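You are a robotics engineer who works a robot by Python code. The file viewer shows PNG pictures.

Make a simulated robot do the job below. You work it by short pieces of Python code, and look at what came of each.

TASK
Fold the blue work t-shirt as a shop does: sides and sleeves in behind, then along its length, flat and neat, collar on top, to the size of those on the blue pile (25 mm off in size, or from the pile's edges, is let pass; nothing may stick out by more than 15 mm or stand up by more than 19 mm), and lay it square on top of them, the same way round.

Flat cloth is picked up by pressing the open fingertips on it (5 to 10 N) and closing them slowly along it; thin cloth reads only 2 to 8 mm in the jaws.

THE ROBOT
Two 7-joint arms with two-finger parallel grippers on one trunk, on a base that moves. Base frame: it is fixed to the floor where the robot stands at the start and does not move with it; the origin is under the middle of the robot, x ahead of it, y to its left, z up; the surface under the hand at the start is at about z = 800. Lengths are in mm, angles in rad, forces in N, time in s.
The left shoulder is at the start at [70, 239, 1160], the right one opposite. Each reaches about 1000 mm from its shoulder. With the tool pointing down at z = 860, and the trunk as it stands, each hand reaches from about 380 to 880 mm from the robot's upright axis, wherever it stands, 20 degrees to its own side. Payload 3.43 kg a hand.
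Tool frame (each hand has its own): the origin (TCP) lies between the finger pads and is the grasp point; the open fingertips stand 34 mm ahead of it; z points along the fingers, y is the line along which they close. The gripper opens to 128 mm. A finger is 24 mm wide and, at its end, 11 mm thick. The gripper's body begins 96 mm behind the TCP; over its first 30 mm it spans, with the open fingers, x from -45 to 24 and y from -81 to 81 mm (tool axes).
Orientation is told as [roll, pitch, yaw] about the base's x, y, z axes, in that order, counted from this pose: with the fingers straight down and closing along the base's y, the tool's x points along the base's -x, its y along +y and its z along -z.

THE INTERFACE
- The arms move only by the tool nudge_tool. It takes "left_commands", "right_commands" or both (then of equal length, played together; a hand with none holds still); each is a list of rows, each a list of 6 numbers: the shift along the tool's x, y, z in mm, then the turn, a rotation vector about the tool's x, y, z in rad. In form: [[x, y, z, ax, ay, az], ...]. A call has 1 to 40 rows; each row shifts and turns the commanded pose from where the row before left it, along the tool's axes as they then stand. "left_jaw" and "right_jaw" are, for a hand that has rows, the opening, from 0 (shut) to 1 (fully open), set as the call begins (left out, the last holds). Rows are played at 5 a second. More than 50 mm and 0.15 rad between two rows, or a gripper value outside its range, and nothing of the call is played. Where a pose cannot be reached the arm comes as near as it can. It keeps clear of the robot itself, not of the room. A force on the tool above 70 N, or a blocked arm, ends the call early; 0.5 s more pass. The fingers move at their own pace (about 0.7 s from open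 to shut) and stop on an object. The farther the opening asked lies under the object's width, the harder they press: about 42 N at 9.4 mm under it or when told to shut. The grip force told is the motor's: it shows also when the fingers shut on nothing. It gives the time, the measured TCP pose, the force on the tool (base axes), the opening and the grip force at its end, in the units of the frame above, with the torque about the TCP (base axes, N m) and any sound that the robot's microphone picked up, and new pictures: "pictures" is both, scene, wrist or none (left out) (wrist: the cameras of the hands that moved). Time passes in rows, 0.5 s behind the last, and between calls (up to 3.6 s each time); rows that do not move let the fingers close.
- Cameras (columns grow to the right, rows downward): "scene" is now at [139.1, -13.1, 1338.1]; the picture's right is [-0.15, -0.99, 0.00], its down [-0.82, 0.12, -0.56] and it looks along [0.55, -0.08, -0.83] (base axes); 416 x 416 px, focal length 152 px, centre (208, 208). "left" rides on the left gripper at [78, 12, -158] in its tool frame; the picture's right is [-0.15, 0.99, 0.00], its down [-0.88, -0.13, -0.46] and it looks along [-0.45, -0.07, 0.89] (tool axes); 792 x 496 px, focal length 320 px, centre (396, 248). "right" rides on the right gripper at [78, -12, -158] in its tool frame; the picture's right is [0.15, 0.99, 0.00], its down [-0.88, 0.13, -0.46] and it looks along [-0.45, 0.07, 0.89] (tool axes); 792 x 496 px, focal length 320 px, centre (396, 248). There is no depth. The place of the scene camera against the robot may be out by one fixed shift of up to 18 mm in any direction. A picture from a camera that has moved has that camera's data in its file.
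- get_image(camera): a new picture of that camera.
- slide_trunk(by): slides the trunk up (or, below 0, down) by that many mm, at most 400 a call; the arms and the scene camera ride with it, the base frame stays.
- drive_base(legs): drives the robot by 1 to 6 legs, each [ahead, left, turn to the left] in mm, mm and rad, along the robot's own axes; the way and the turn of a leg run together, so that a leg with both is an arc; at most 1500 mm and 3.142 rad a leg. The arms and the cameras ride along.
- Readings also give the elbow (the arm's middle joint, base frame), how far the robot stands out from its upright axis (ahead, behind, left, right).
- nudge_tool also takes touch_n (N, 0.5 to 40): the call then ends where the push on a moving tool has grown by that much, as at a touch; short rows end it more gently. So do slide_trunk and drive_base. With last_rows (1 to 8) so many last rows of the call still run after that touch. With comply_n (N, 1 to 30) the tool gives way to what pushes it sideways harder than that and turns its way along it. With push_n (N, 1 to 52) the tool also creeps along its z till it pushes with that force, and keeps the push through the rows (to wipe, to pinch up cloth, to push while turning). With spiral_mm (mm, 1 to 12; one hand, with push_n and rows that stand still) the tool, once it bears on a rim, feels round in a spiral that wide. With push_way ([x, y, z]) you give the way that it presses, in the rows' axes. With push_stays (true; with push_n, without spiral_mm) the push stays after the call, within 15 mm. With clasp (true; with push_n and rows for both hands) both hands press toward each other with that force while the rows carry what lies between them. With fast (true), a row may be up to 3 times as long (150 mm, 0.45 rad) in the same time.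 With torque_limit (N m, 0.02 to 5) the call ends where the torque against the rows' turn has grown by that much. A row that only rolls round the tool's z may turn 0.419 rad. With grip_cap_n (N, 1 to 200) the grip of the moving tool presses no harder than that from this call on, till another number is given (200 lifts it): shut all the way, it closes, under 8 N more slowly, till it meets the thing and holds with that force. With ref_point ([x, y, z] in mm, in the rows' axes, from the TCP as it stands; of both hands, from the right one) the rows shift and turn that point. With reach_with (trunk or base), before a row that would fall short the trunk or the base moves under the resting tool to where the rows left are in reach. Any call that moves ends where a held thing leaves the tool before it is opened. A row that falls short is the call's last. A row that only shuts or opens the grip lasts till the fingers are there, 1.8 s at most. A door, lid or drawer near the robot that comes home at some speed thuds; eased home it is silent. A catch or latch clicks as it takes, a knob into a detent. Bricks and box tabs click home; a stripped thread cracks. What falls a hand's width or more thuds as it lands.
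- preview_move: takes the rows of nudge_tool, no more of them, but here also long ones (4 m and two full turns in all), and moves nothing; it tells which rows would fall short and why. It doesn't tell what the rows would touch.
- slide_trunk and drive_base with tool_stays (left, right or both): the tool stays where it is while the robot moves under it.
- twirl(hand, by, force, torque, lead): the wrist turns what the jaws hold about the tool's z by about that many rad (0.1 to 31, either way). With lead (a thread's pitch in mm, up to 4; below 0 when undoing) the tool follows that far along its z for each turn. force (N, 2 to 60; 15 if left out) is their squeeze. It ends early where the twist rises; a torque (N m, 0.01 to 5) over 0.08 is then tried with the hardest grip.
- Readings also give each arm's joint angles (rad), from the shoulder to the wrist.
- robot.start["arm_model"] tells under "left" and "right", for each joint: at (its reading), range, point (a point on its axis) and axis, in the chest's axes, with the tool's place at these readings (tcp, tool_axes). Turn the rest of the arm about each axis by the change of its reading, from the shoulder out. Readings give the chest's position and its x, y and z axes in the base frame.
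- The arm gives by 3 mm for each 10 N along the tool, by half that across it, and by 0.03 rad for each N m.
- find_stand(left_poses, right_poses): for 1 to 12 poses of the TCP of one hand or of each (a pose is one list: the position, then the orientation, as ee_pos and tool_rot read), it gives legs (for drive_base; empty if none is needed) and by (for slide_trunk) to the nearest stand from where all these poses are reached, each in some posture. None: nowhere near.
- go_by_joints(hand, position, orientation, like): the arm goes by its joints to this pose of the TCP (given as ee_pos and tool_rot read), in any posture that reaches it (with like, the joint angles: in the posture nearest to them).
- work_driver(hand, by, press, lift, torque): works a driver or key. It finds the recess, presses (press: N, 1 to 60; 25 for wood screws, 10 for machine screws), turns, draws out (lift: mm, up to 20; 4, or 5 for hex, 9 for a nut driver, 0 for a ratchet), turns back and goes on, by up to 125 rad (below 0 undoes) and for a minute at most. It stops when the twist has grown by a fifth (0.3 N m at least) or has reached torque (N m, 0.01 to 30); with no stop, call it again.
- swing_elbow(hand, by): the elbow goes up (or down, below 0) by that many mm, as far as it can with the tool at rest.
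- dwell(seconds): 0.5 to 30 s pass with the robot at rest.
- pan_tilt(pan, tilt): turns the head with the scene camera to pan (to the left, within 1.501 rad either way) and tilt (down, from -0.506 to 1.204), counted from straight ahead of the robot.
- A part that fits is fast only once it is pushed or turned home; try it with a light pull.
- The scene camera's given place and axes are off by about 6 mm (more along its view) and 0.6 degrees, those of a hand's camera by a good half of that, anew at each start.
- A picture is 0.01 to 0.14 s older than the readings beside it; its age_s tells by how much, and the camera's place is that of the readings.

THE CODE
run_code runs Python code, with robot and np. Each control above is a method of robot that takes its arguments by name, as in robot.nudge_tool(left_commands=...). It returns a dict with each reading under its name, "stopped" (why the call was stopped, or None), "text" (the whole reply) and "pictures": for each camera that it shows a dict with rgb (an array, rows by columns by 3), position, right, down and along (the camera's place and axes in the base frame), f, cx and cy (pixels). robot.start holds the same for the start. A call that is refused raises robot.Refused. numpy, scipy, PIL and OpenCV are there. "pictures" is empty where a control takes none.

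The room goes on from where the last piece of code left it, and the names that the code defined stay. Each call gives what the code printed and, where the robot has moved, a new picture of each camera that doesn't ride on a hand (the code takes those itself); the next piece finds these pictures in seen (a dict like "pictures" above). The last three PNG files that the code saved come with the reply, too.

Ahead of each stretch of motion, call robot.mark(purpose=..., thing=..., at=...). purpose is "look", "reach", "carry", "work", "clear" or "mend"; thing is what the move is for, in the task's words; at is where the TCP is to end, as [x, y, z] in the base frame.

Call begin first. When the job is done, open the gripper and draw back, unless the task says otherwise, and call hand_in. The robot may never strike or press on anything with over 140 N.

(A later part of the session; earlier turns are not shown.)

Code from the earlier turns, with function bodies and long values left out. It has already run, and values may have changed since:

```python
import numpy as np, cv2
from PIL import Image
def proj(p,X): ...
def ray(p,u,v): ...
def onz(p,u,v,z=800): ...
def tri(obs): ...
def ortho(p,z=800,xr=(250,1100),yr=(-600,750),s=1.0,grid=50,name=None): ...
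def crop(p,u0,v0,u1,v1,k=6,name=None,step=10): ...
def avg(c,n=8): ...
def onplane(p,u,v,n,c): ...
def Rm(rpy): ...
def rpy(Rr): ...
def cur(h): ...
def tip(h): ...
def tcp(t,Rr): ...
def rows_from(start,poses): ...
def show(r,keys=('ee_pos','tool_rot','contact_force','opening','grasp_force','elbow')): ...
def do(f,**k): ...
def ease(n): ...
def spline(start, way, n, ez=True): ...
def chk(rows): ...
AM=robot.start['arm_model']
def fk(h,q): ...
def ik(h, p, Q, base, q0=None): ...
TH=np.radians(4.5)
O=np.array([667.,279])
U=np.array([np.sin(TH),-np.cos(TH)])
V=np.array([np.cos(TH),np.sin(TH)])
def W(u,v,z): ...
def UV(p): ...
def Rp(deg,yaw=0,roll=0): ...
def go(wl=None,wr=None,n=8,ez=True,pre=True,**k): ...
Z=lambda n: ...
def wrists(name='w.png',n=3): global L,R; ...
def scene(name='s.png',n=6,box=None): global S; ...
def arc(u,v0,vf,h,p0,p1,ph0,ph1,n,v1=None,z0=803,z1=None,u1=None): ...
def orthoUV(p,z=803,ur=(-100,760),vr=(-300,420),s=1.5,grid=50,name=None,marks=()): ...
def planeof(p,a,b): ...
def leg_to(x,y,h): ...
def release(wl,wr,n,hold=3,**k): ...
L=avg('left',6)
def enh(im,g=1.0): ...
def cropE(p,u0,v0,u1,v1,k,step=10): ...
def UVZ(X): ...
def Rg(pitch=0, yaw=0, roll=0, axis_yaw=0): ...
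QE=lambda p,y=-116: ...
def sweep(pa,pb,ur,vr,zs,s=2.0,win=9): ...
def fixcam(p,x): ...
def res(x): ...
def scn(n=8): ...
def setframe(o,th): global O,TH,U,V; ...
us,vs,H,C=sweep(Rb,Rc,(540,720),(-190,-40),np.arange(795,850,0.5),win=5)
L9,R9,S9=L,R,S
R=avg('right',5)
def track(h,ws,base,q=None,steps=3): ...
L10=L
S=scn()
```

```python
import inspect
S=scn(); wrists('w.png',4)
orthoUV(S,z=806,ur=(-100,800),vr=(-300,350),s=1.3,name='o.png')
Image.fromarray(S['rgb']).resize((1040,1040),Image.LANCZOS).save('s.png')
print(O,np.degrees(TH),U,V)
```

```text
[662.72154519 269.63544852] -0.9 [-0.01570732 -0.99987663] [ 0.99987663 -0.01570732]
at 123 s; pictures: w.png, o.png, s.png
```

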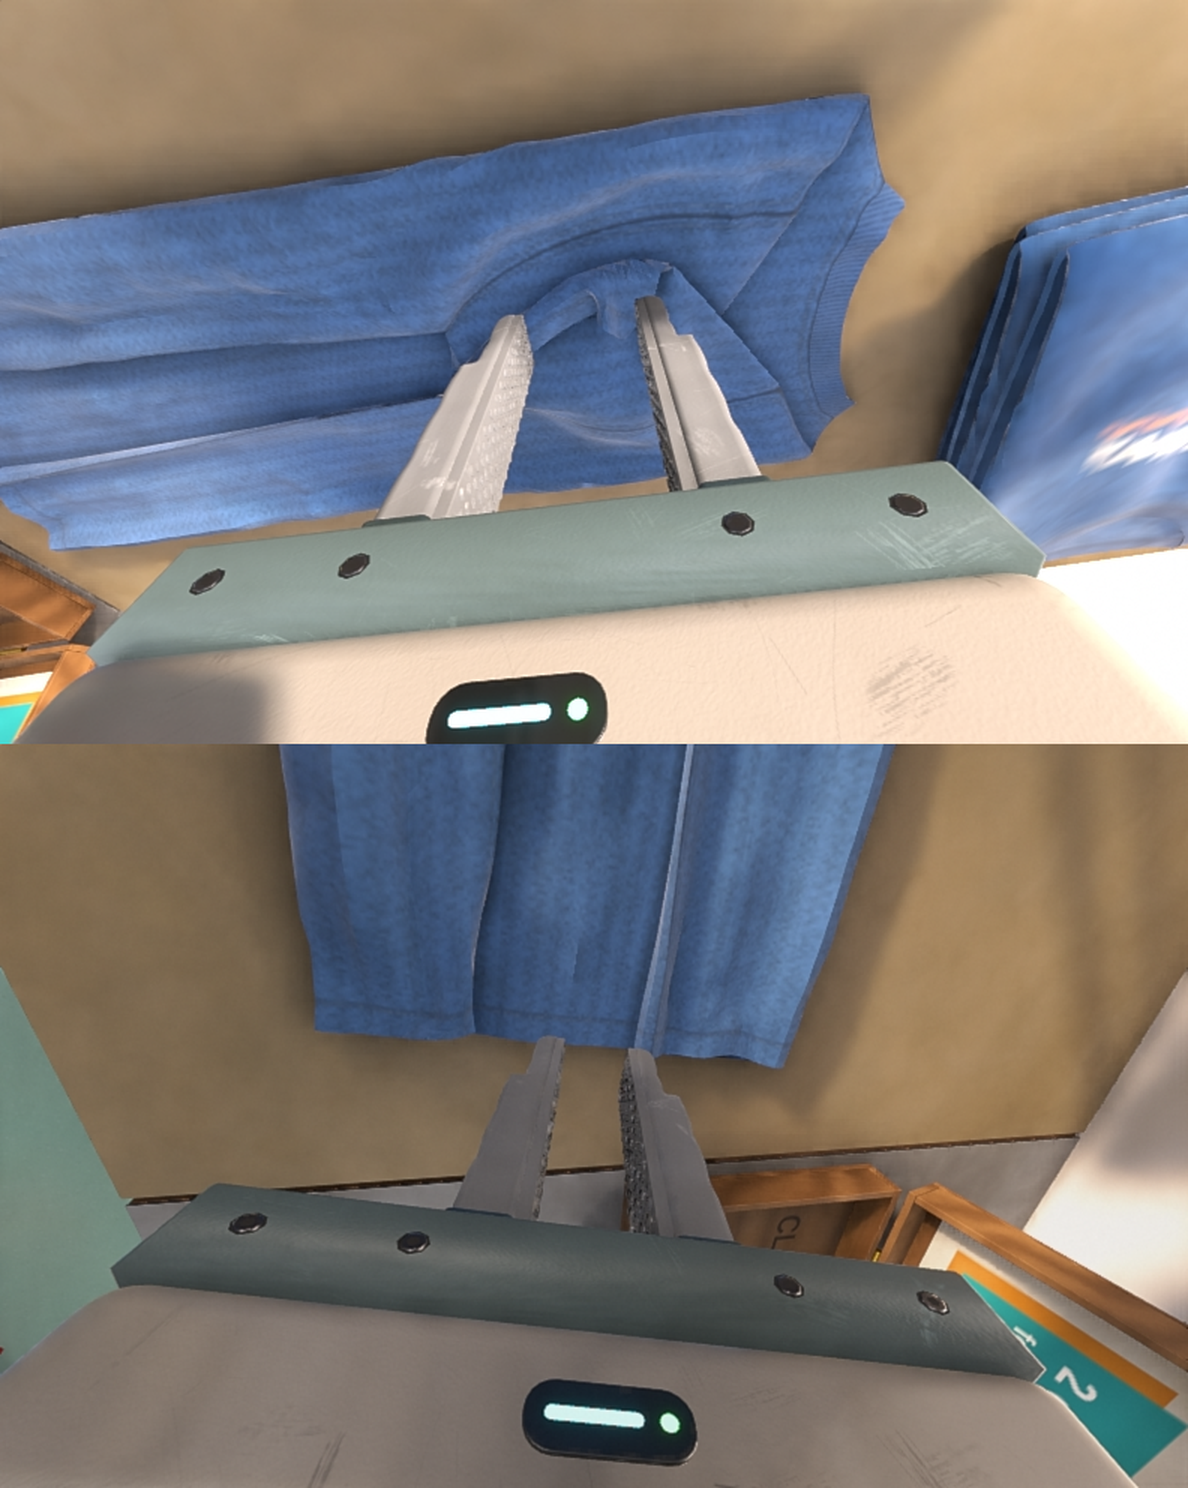

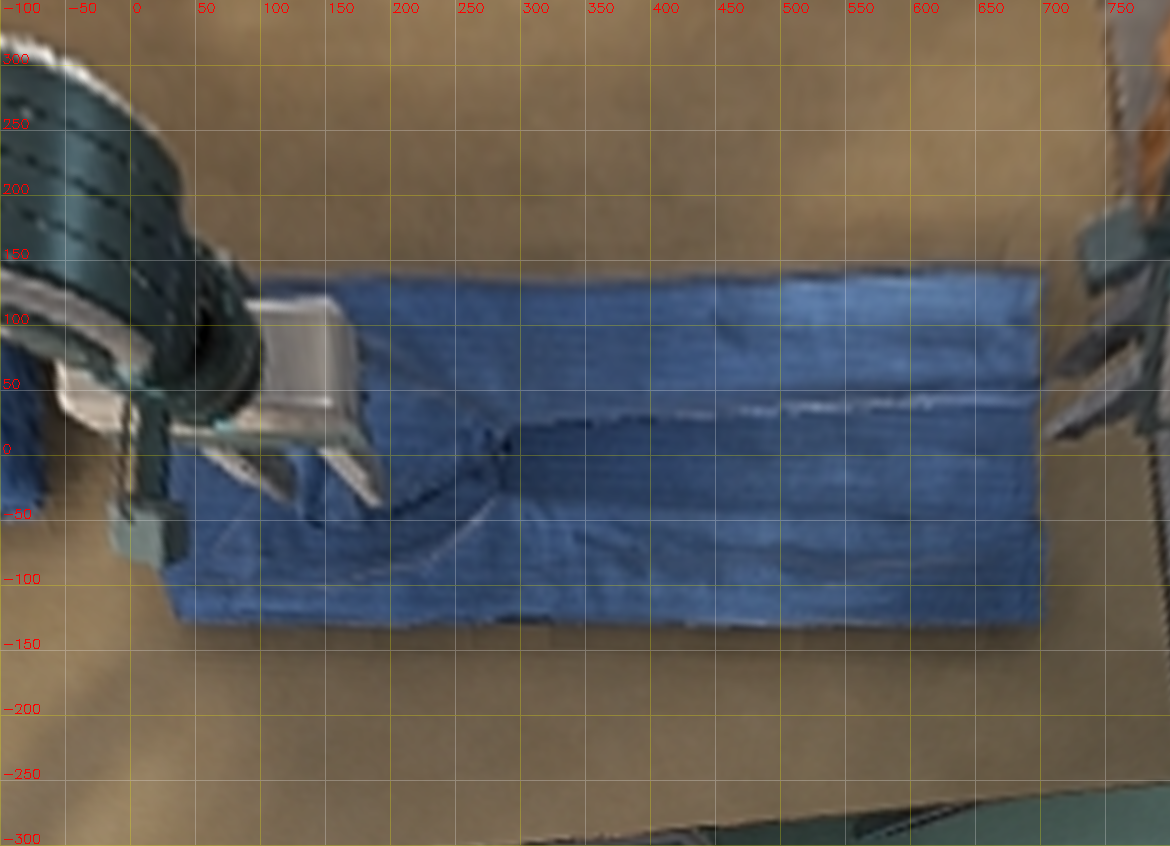

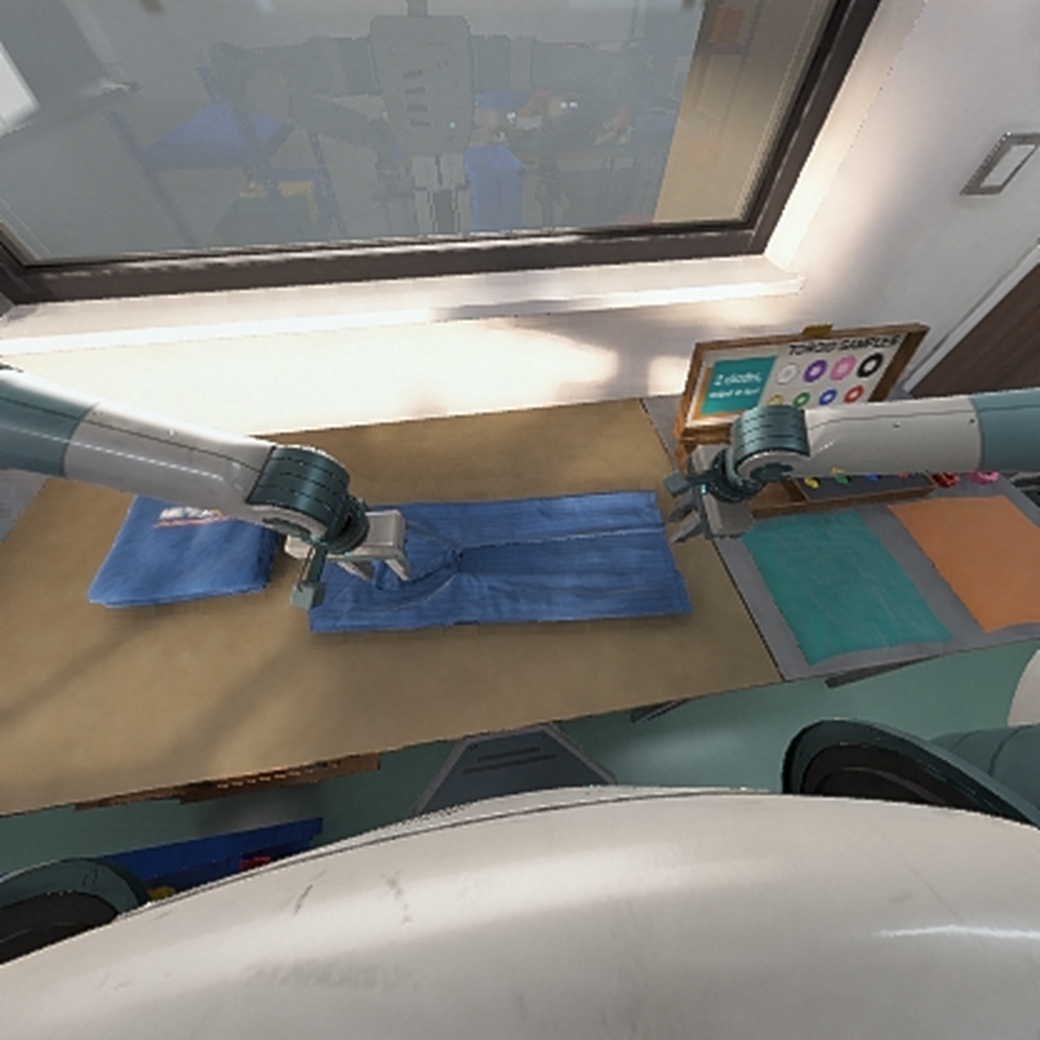

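```python
L=avg('left',10)
im=L['rgb'][140:330,270:520].astype(float)
g=im.mean(2)
im2=np.clip((im-np.percentile(im,2))/(np.percentile(im,80)-np.percentile(im,2)),0,1)*255
Image.fromarray(im2.astype(np.uint8)).resize((1250,950),Image.BICUBIC).save('c.png')
orthoUV(L,z=812,ur=(0,360),vr=(-160,160),s=3,grid=20,name='o.png')
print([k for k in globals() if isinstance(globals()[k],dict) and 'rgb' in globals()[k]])
```

```text
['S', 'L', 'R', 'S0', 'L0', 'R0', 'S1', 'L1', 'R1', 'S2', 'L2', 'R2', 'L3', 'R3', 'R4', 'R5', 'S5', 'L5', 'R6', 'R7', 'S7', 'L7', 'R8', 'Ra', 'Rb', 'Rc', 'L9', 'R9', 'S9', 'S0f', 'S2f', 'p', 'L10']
at 123 s; pictures: c.png, o.png
```

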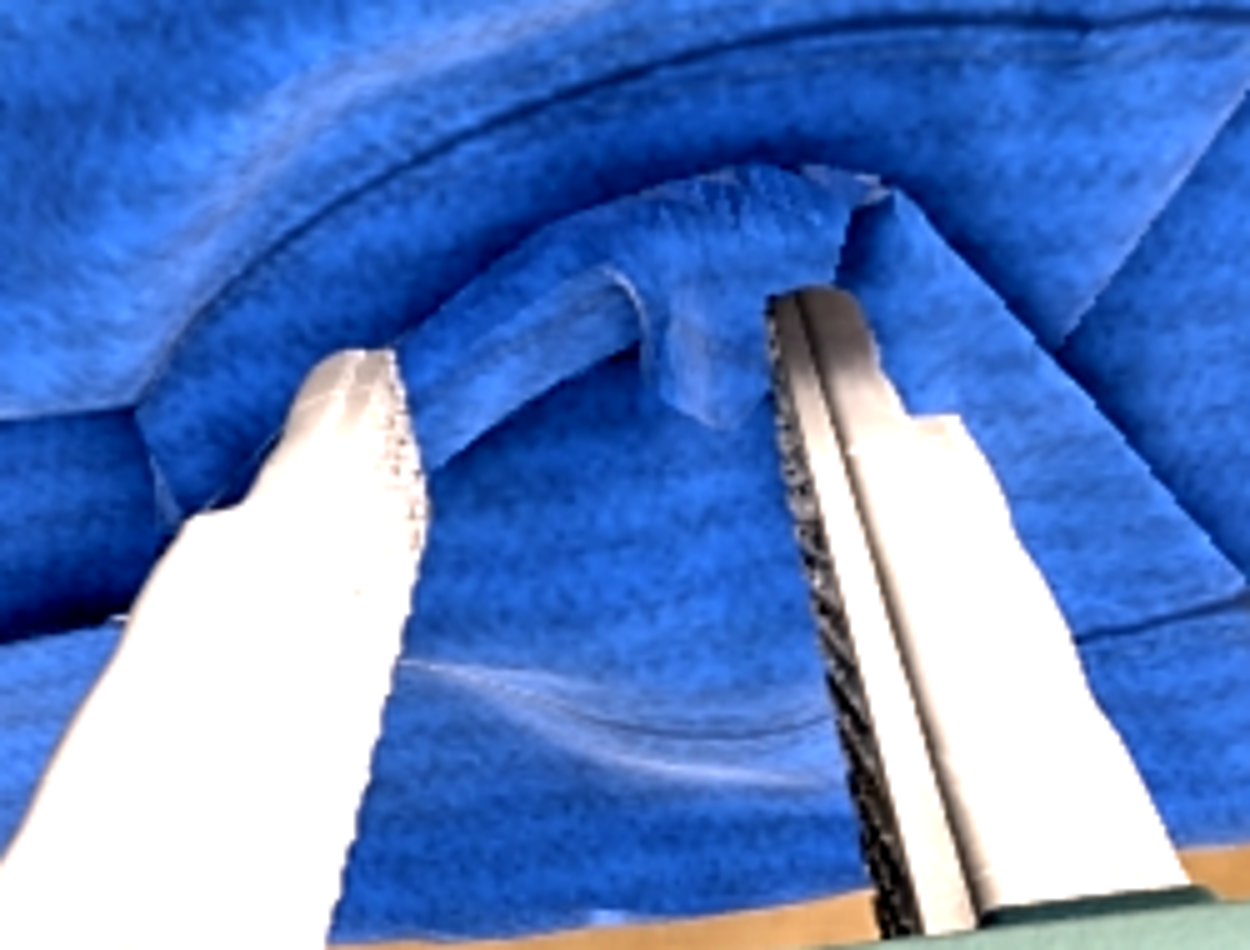

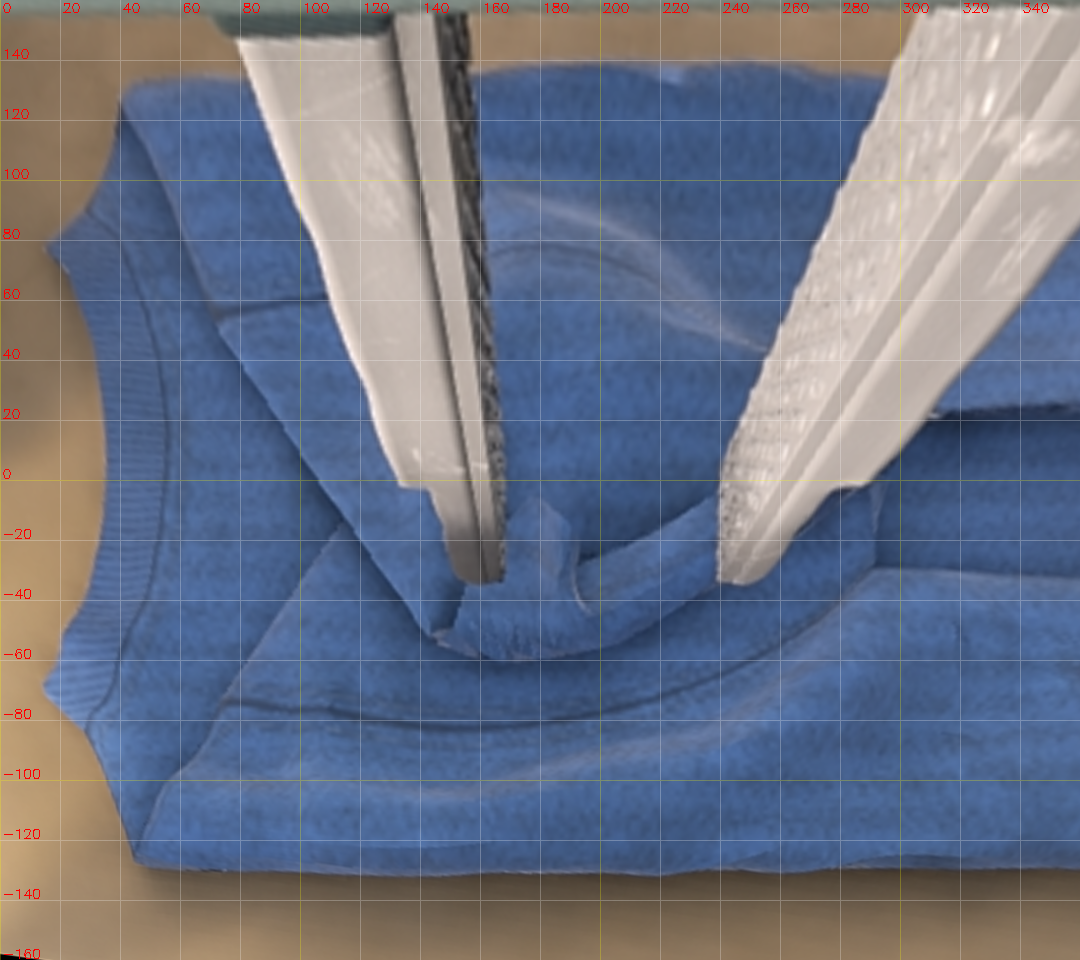

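```python
R=avg('right',10)
for k in ['L9','L10','L','R9','R']:
    p=globals()[k]; print(k,UVZ(np.array(p['position'])) if True else None, np.round(p['along'],2))
a=orthoUV(L10,z=812,ur=(0,360),vr=(-160,160),s=3,grid=20,name='o.png')
Image.fromarray(L10['rgb']).resize((1188,744),Image.LANCZOS).save('c.png')
Image.fromarray(R['rgb']).resize((1188,744),Image.LANCZOS).save('r.png')
```

```text
L9 [ 173.6  103.4 1090.6] [-0.05 -0.06 -1.  ]
L10 [ 167.7 -206.4  949.9] [ 0.86 -0.08 -0.5 ]
L [ 177.8 -180.5 1076.4] [ 0.6  -0.08 -0.8 ]
R9 [ 589.3   46.3 1071.9] [-0.07 -0.45 -0.89]
R [ 603.2  -51.1 1065.6] [ 0.24 -0.45 -0.86]
at 123 s; pictures: o.png, c.png, r.png
```

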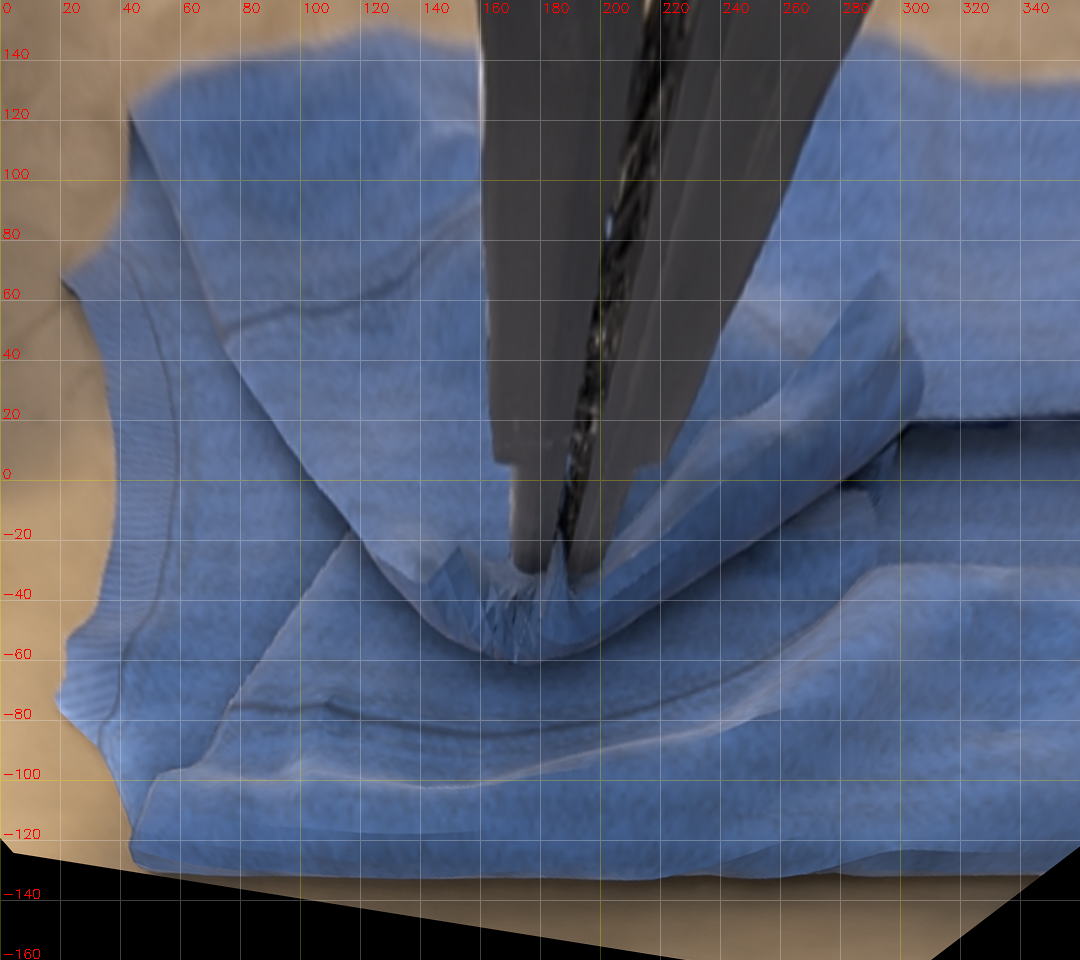

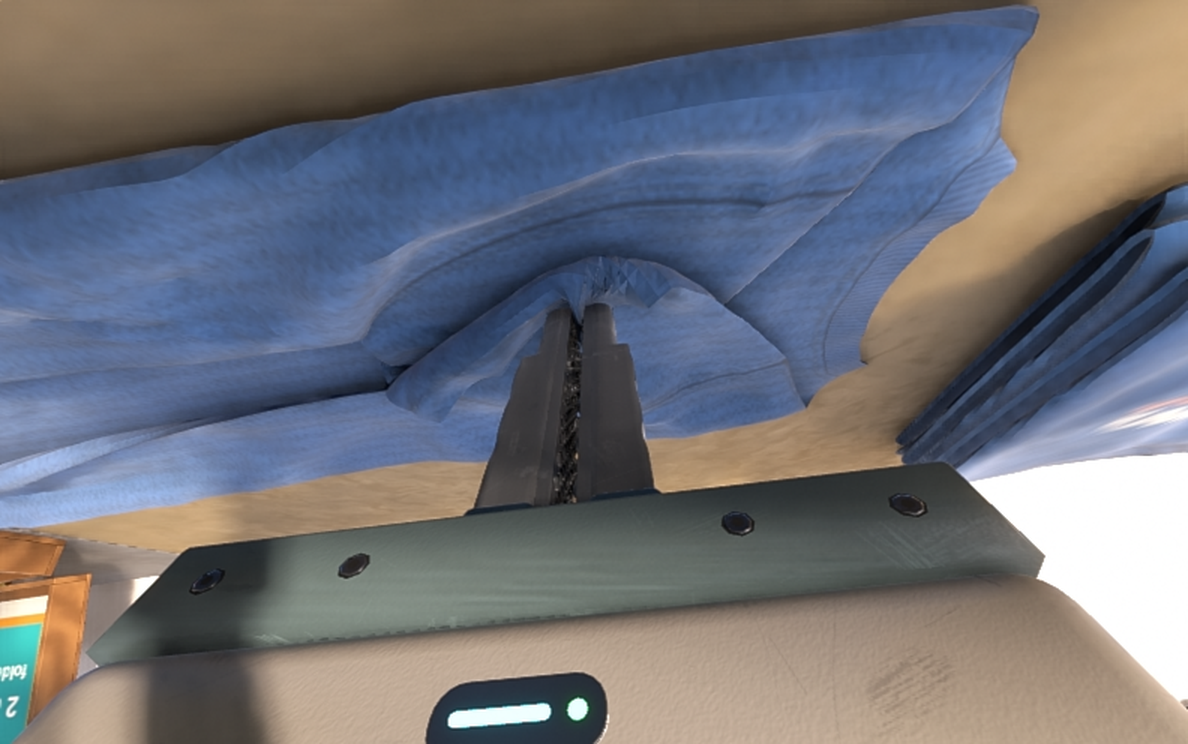

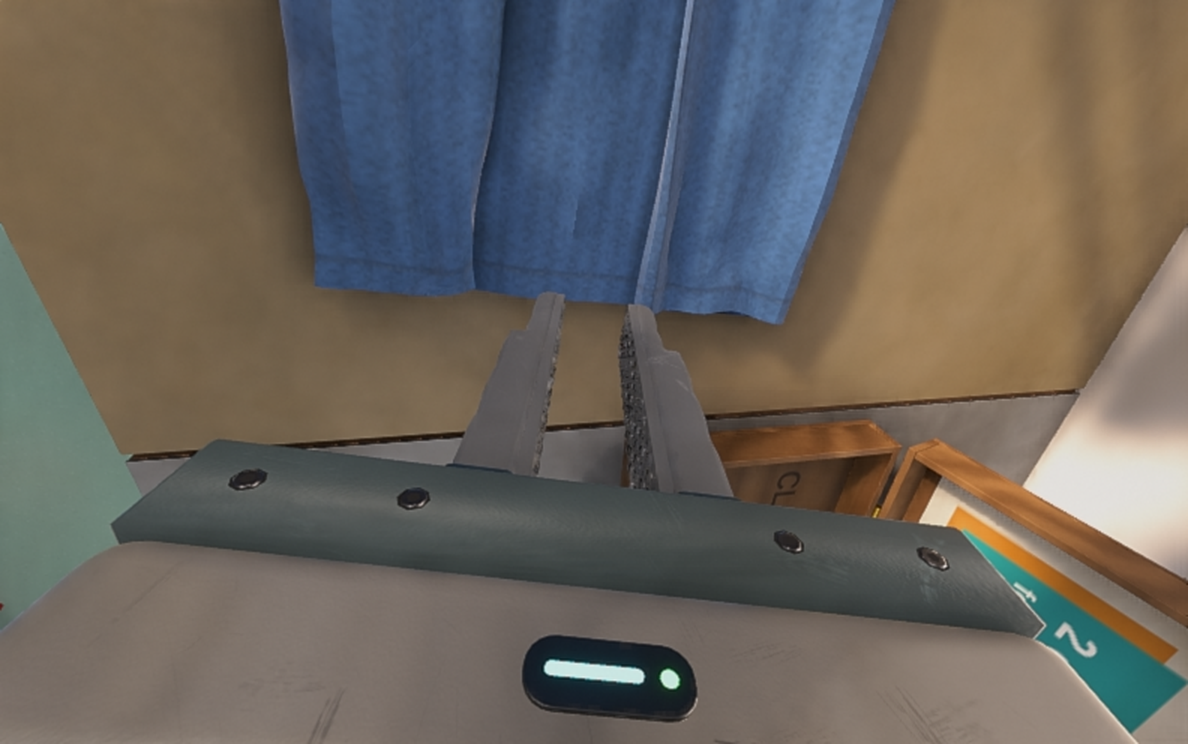

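```python
L11=L; R11=R
t=W(185,45,868)
robot.mark(purpose="reach",thing="blue work t-shirt's far sleeve cuff",at=[float(x) for x in tcp(t,Rg(-8,22,axis_yaw=22))])
go([(t,Rg(-8,22,axis_yaw=22))],None,8,left_jaw=50/128)
L12=avg('left',10)
Image.fromarray(L12['rgb']).resize((1188,744),Image.LANCZOS).save('c.png')
orthoUV(L12,z=812,ur=(0,360),vr=(-160,160),s=3,grid=20,name='o.png')
print(UVZ(np.array(L12['position'])))
```

```text
{'left_commands': (np.float64(19.4), np.float64(0.062))}
t 125.4 stopped: None base [162.0, -100.7, 0.076] chest z 1270.6
  left {'ee_pos': [700.4, 82.5, 901.2], 'tool_rot': [0.005, -0.14, 0.365], 'contact_force': [-0.2, 0.5, -0.4], 'opening': 50.0, 'grasp_force': 0.0, 'elbow': [575.0, 368.0, 1270.0]} tip [704.8  84.4 867.5]
  right {'ee_pos': [644.7, -412.2, 913.4], 'tool_rot': [0.209, 0.0, -1.585], 'contact_force': [-0.1, 0.4, 0.1], 'opening': 25.5, 'grasp_force': 0.0, 'elbow': [466.0, -704.0, 1258.0]} tip [ 651.8 -412.3  880.1]
  ["left joints allow a turn about the tool's z of: [1.745, -4.538]"]
[ 213.2  -55.5 1047.5]
at 125 s; pictures: scene, c.png, o.png
```

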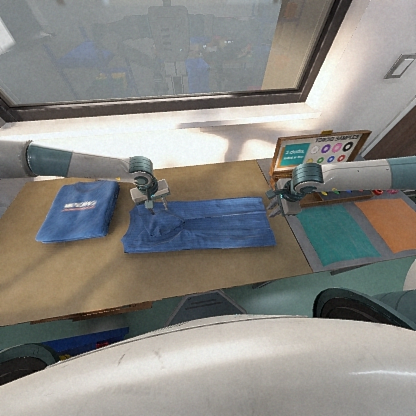

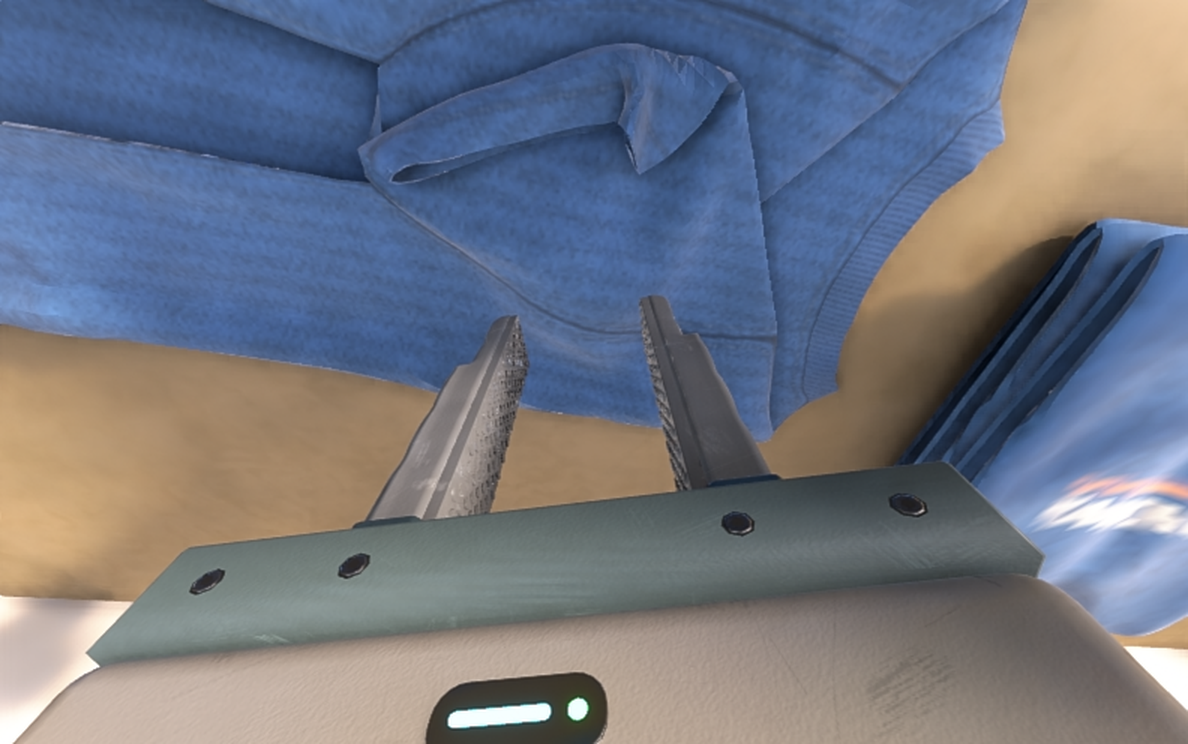

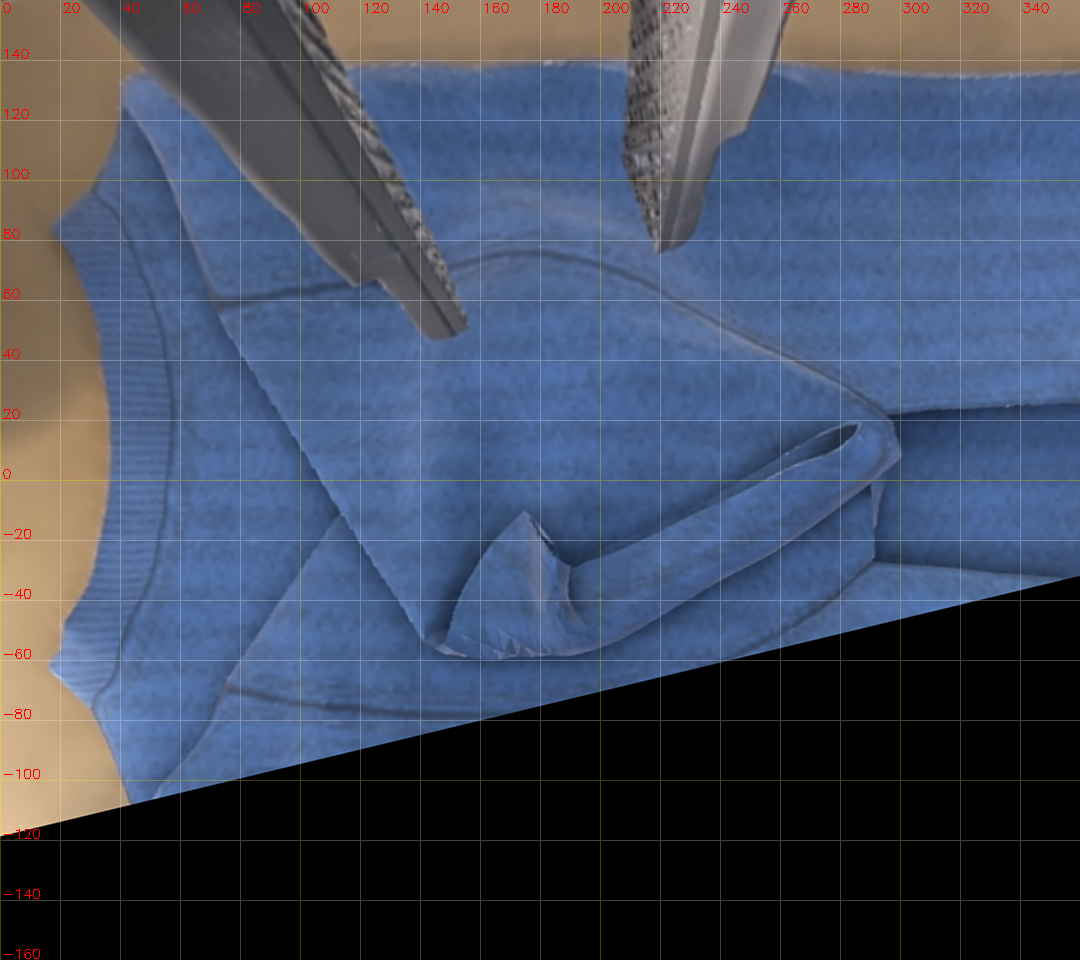

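```python
import matplotlib
matplotlib.use('Agg')
import matplotlib.pyplot as plt
zs=np.arange(798,850,1.0)
us,vs,H,C=sweep(L11,L12,(20,340),(-90,140),zs,s=2.0,win=7)
fig,ax=plt.subplots(1,1,figsize=(13,9))
m=ax.imshow(np.where(C>0.45,H,np.nan),extent=(us[0],us[-1],vs[-1],vs[0]),cmap='turbo',vmin=798,vmax=840);plt.colorbar(m);plt.tight_layout();plt.savefig('h.png',dpi=90);plt.close()
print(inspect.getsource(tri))
def triUV(pa,a,pb,b,z=812):
    ra=[]
    for p,x in ((pa,a),(pb,b)):
        o=np.array(p['position']);d=W(x[0],x[1],z)-o;d/=np.linalg.norm(d);ra.append((o,d))
    A=sum(np.eye(3)-np.outer(d,d) for o,d in ra);B=sum((np.eye(3)-np.outer(d,d))@o for o,d in ra)
    X=np.linalg.solve(A,B);return UVZ(X),round(float(np.linalg.norm(np.cross(X-ra[0][0],ra[0][1]))),1)
for n,a,b in [('tail tip',(181,-5),(175,-11)),('notch',(193,-26),(190,-29)),('corner',(143,-52),(142,-53)),('seam',(73,54),(73,58)),('cross',(113,-13),(112,-11)),('collar',(15,77),(17,83)),('collar2',(15,-68),(16,-62))]:
    print(n,triUV(L11,a,L12,b))
```

```text
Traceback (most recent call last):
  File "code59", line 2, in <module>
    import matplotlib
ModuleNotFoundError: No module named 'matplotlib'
at 125 s; pictures: none, as the robot has not moved
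```

```python
def hmap(us,vs,H,C,lo,hi,name='h.png',thr=0.45,sc=2,step=20):
    g=np.clip((H-lo)/(hi-lo)*255,0,255).astype(np.uint8)
    im=cv2.applyColorMap(g,cv2.COLORMAP_TURBO)[...,::-1].copy(); im[C<thr]=60
    im=cv2.resize(im,None,fx=sc,fy=sc,interpolation=cv2.INTER_NEAREST)
    s=1/(us[1]-us[0])
    for u in range(int(np.ceil(us[0]/step))*step,int(us[-1]),step):
        for v in range(int(np.ceil(vs[-1]/step))*step,int(vs[0]),step):
            i,j=int((vs[0]-v)*s),int((u-us[0])*s)
            if i<H.shape[0] and j<H.shape[1] and C[i,j]>thr: cv2.putText(im,'%d'%(H[i,j]-800),(int(j*sc)-8,int(i*sc)+4),0,0.4,(0,0,0),1)
        cv2.putText(im,str(u),(int((u-us[0])*s*sc)-8,10),0,0.4,(255,255,255),1)
    for v in range(int(np.ceil(vs[-1]/step))*step,int(vs[0]),step): cv2.putText(im,str(v),(0,int((vs[0]-v)*s*sc)),0,0.4,(255,255,255),1)
    Image.fromarray(im).save(name)
zs=np.arange(798,850,1.0)
us,vs,H,C=sweep(L11,L12,(20,340),(-90,140),zs,s=2.0,win=7)
hmap(us,vs,H,C,798,840)
def triUV(pa,a,pb,b,z=812):
    ra=[]
    for p,x in ((pa,a),(pb,b)):
        o=np.array(p['position']);d=W(x[0],x[1],z)-o;d/=np.linalg.norm(d);ra.append((o,d))
    A=sum(np.eye(3)-np.outer(d,d) for o,d in ra);B=sum((np.eye(3)-np.outer(d,d))@o for o,d in ra)
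    X=np.linalg.solve(A,B);return UVZ(X),round(float(np.linalg.norm(np.cross(X-ra[0][0],ra[0][1]))),1)
for n,a,b in [('tail tip',(181,-5),(175,-11)),('notch',(193,-26),(190,-29)),('corner',(143,-52),(142,-53)),('seam',(73,54),(73,58)),('cross',(113,-13),(112,-11)),('collar',(15,77),(17,83)),('collar2',(15,-68),(16,-62))]:
    print(n,triUV(L11,a,L12,b))
```

```text
tail tip (array([179.2, -14.6, 827.8]), 1.7)
notch (array([191.7, -30.2, 819.8]), 0.9)
corner (array([143.1, -53.1, 814.6]), 0.3)
seam (array([ 69.5,  61. , 804.8]), 0.7)
cross (array([111.6, -10.8, 809.3]), 0.8)
collar (array([  6.2,  90.7, 798.4]), 0.4)
collar2 (array([  7. , -62.6, 800.2]), 0.7)
at 125 s; pictures: h.png
```

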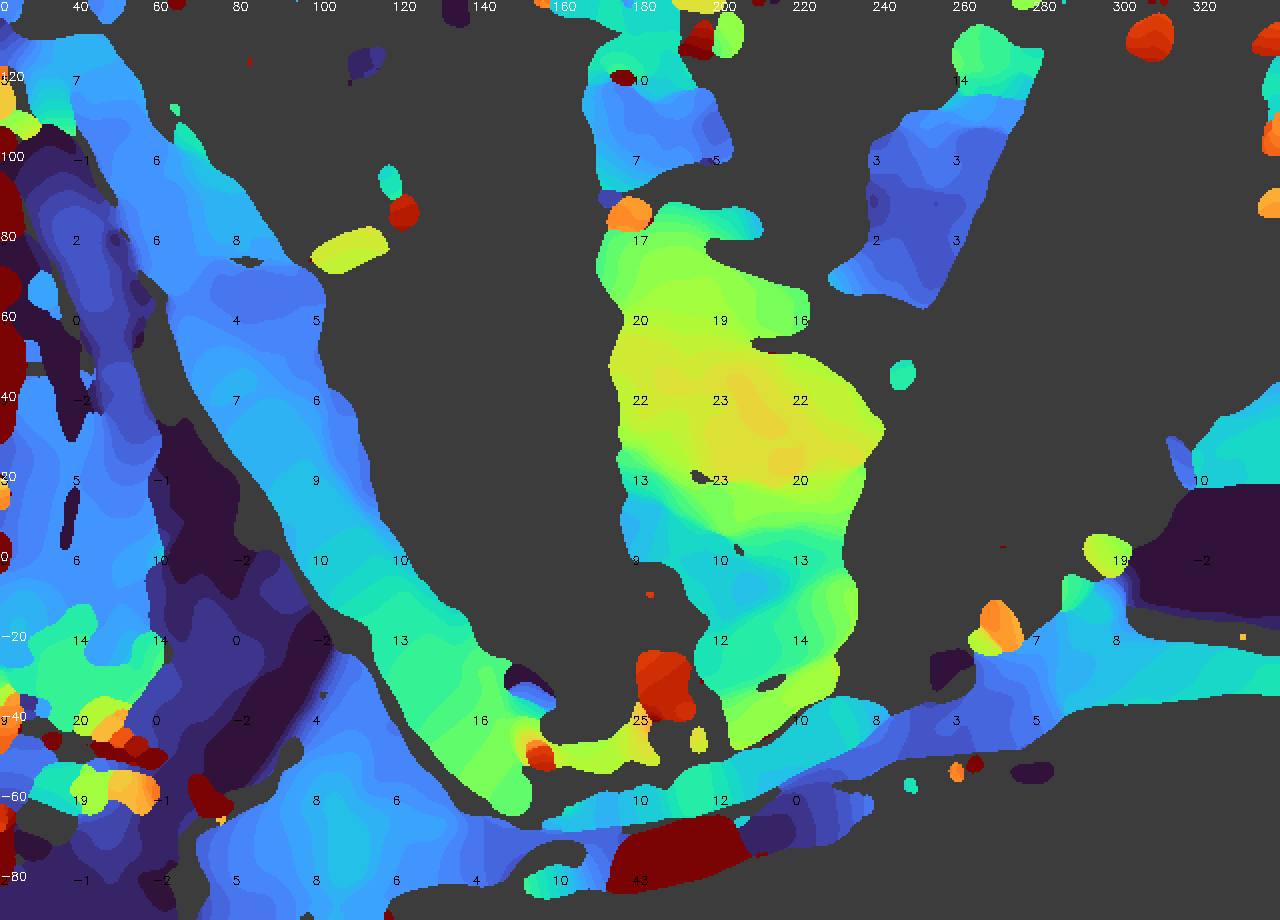

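```python
orthoUV(L9,z=810,ur=(0,360),vr=(-160,200),s=2.6,grid=20,name='o.png')
orthoUV(S9,z=810,ur=(0,720),vr=(-160,400),s=1.5,grid=50,name='o2.png')
Image.fromarray(L9['rgb']).resize((1188,744),Image.LANCZOS).save('c.png')
```

```text
at 125 s; pictures: o.png, o2.png, c.png
```

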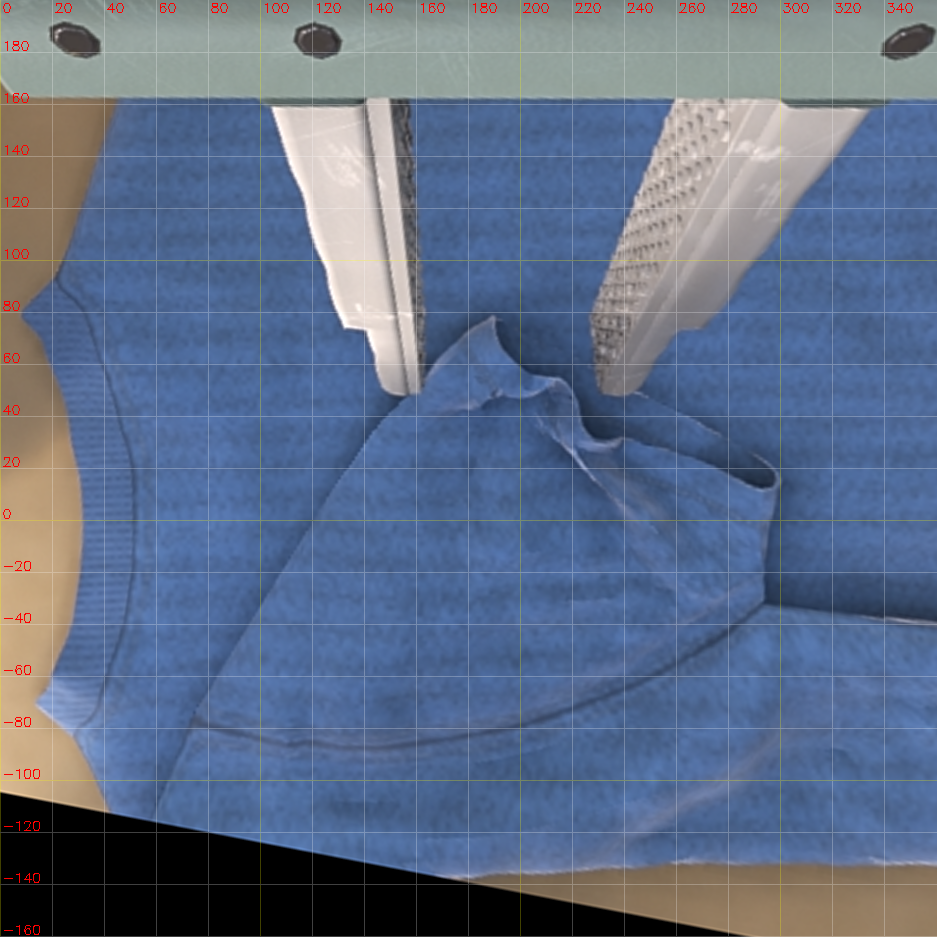

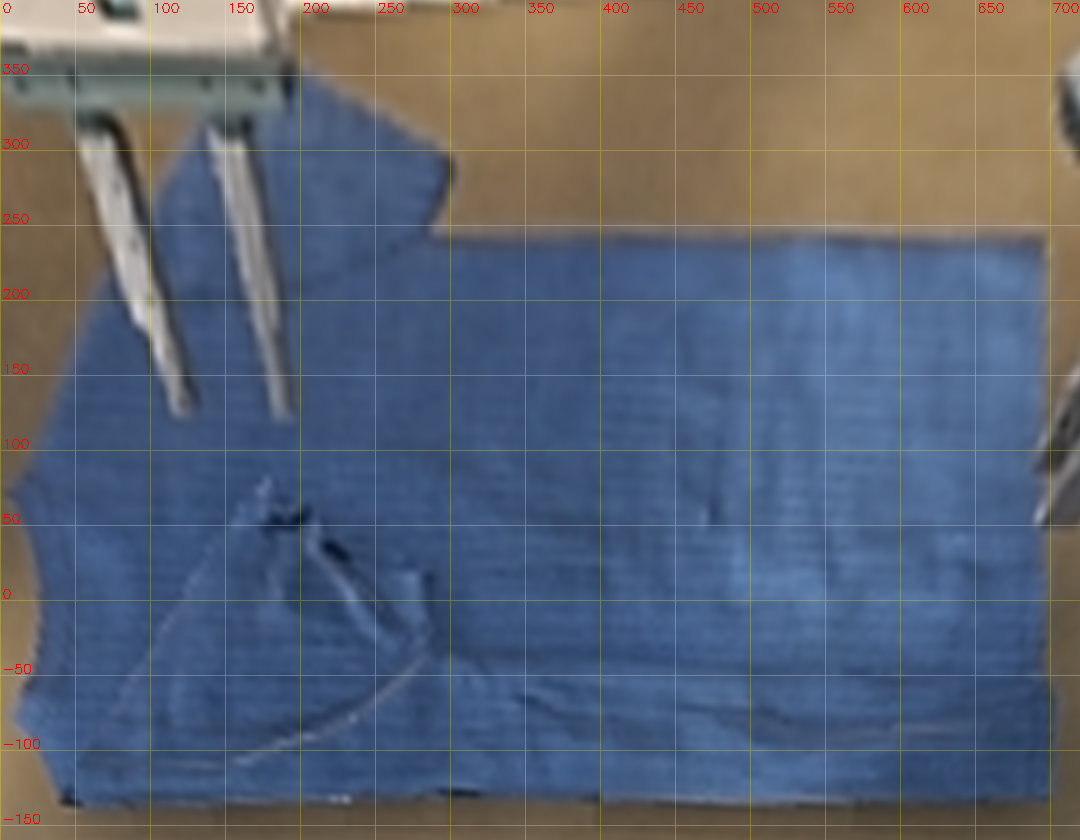

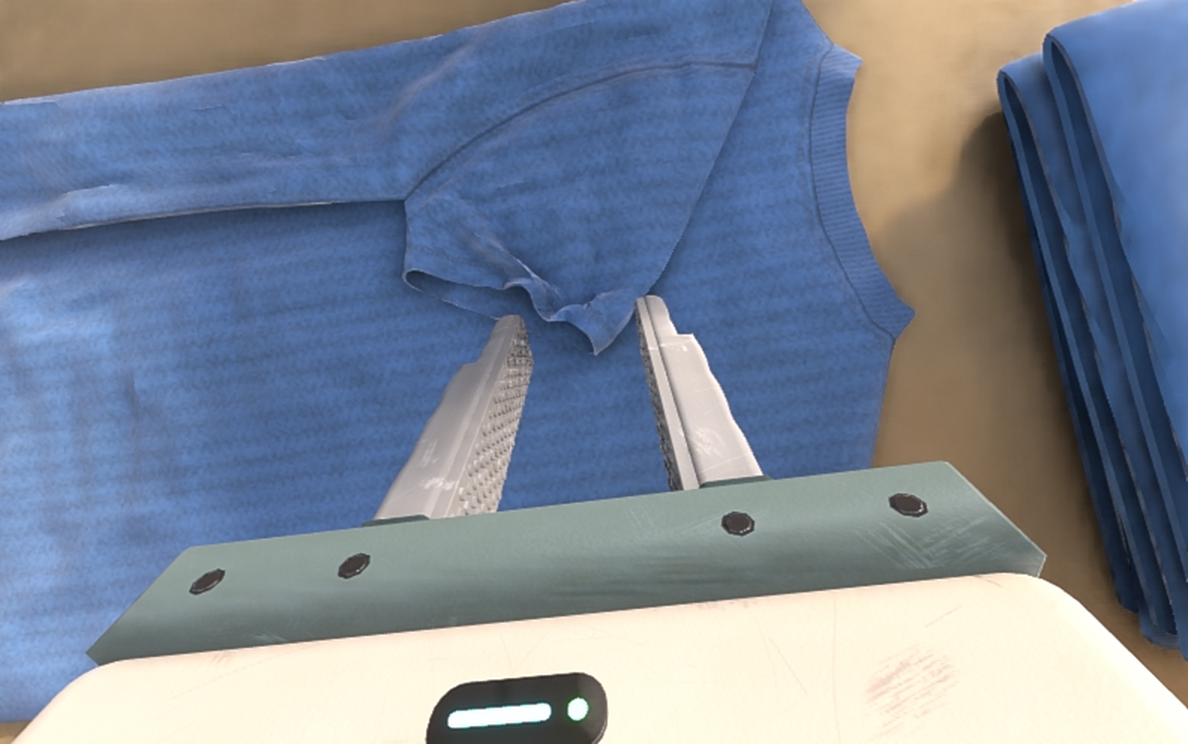

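```python
Q=Rg(-8,14,axis_yaw=14)
robot.mark(purpose="work",thing="blue work t-shirt's far sleeve cuff",at=[float(x) for x in tcp(W(208,-98,817),Q)])
r=go([(W(194,20,834),Q),(W(197,2,819),Q),(W(202,-45,818),Q),(W(208,-98,817),Rg(-14,10,axis_yaw=10)),(W(225,-112,845),Rg(-14,8,axis_yaw=8)),(W(300,-30,900),Rg(-10,0))],None,24)
L13=avg('left',10)
Image.fromarray(L13['rgb']).resize((1188,744),Image.LANCZOS).save('c.png')
orthoUV(L13,z=812,ur=(0,360),vr=(-160,160),s=3,grid=20,name='o.png')
```

```text
{'left_commands': (np.float64(20.9), np.float64(0.042))}
t 130.8 stopped: None base [162.0, -100.7, 0.076] chest z 1267.8
  left {'ee_pos': [623.1, -30.4, 934.1], 'tool_rot': [-0.005, -0.176, -0.01], 'contact_force': [-0.2, 0.5, -0.6], 'opening': 50.0, 'grasp_force': 0.1, 'elbow': [613.0, 289.0, 1280.0]} tip [629.1 -30.6 900.6]
  right {'ee_pos': [644.6, -412.2, 913.5], 'tool_rot': [0.209, 0.0, -1.585], 'contact_force': [-0.7, 0.3, -0.1], 'opening': 25.5, 'grasp_force': 0.2, 'elbow': [466.0, -704.0, 1257.0]} tip [ 651.7 -412.3  880.2]
  ["left joints allow a turn about the tool's z of: [1.92, -4.712]"]
at 131 s; pictures: scene, c.png, o.png
```

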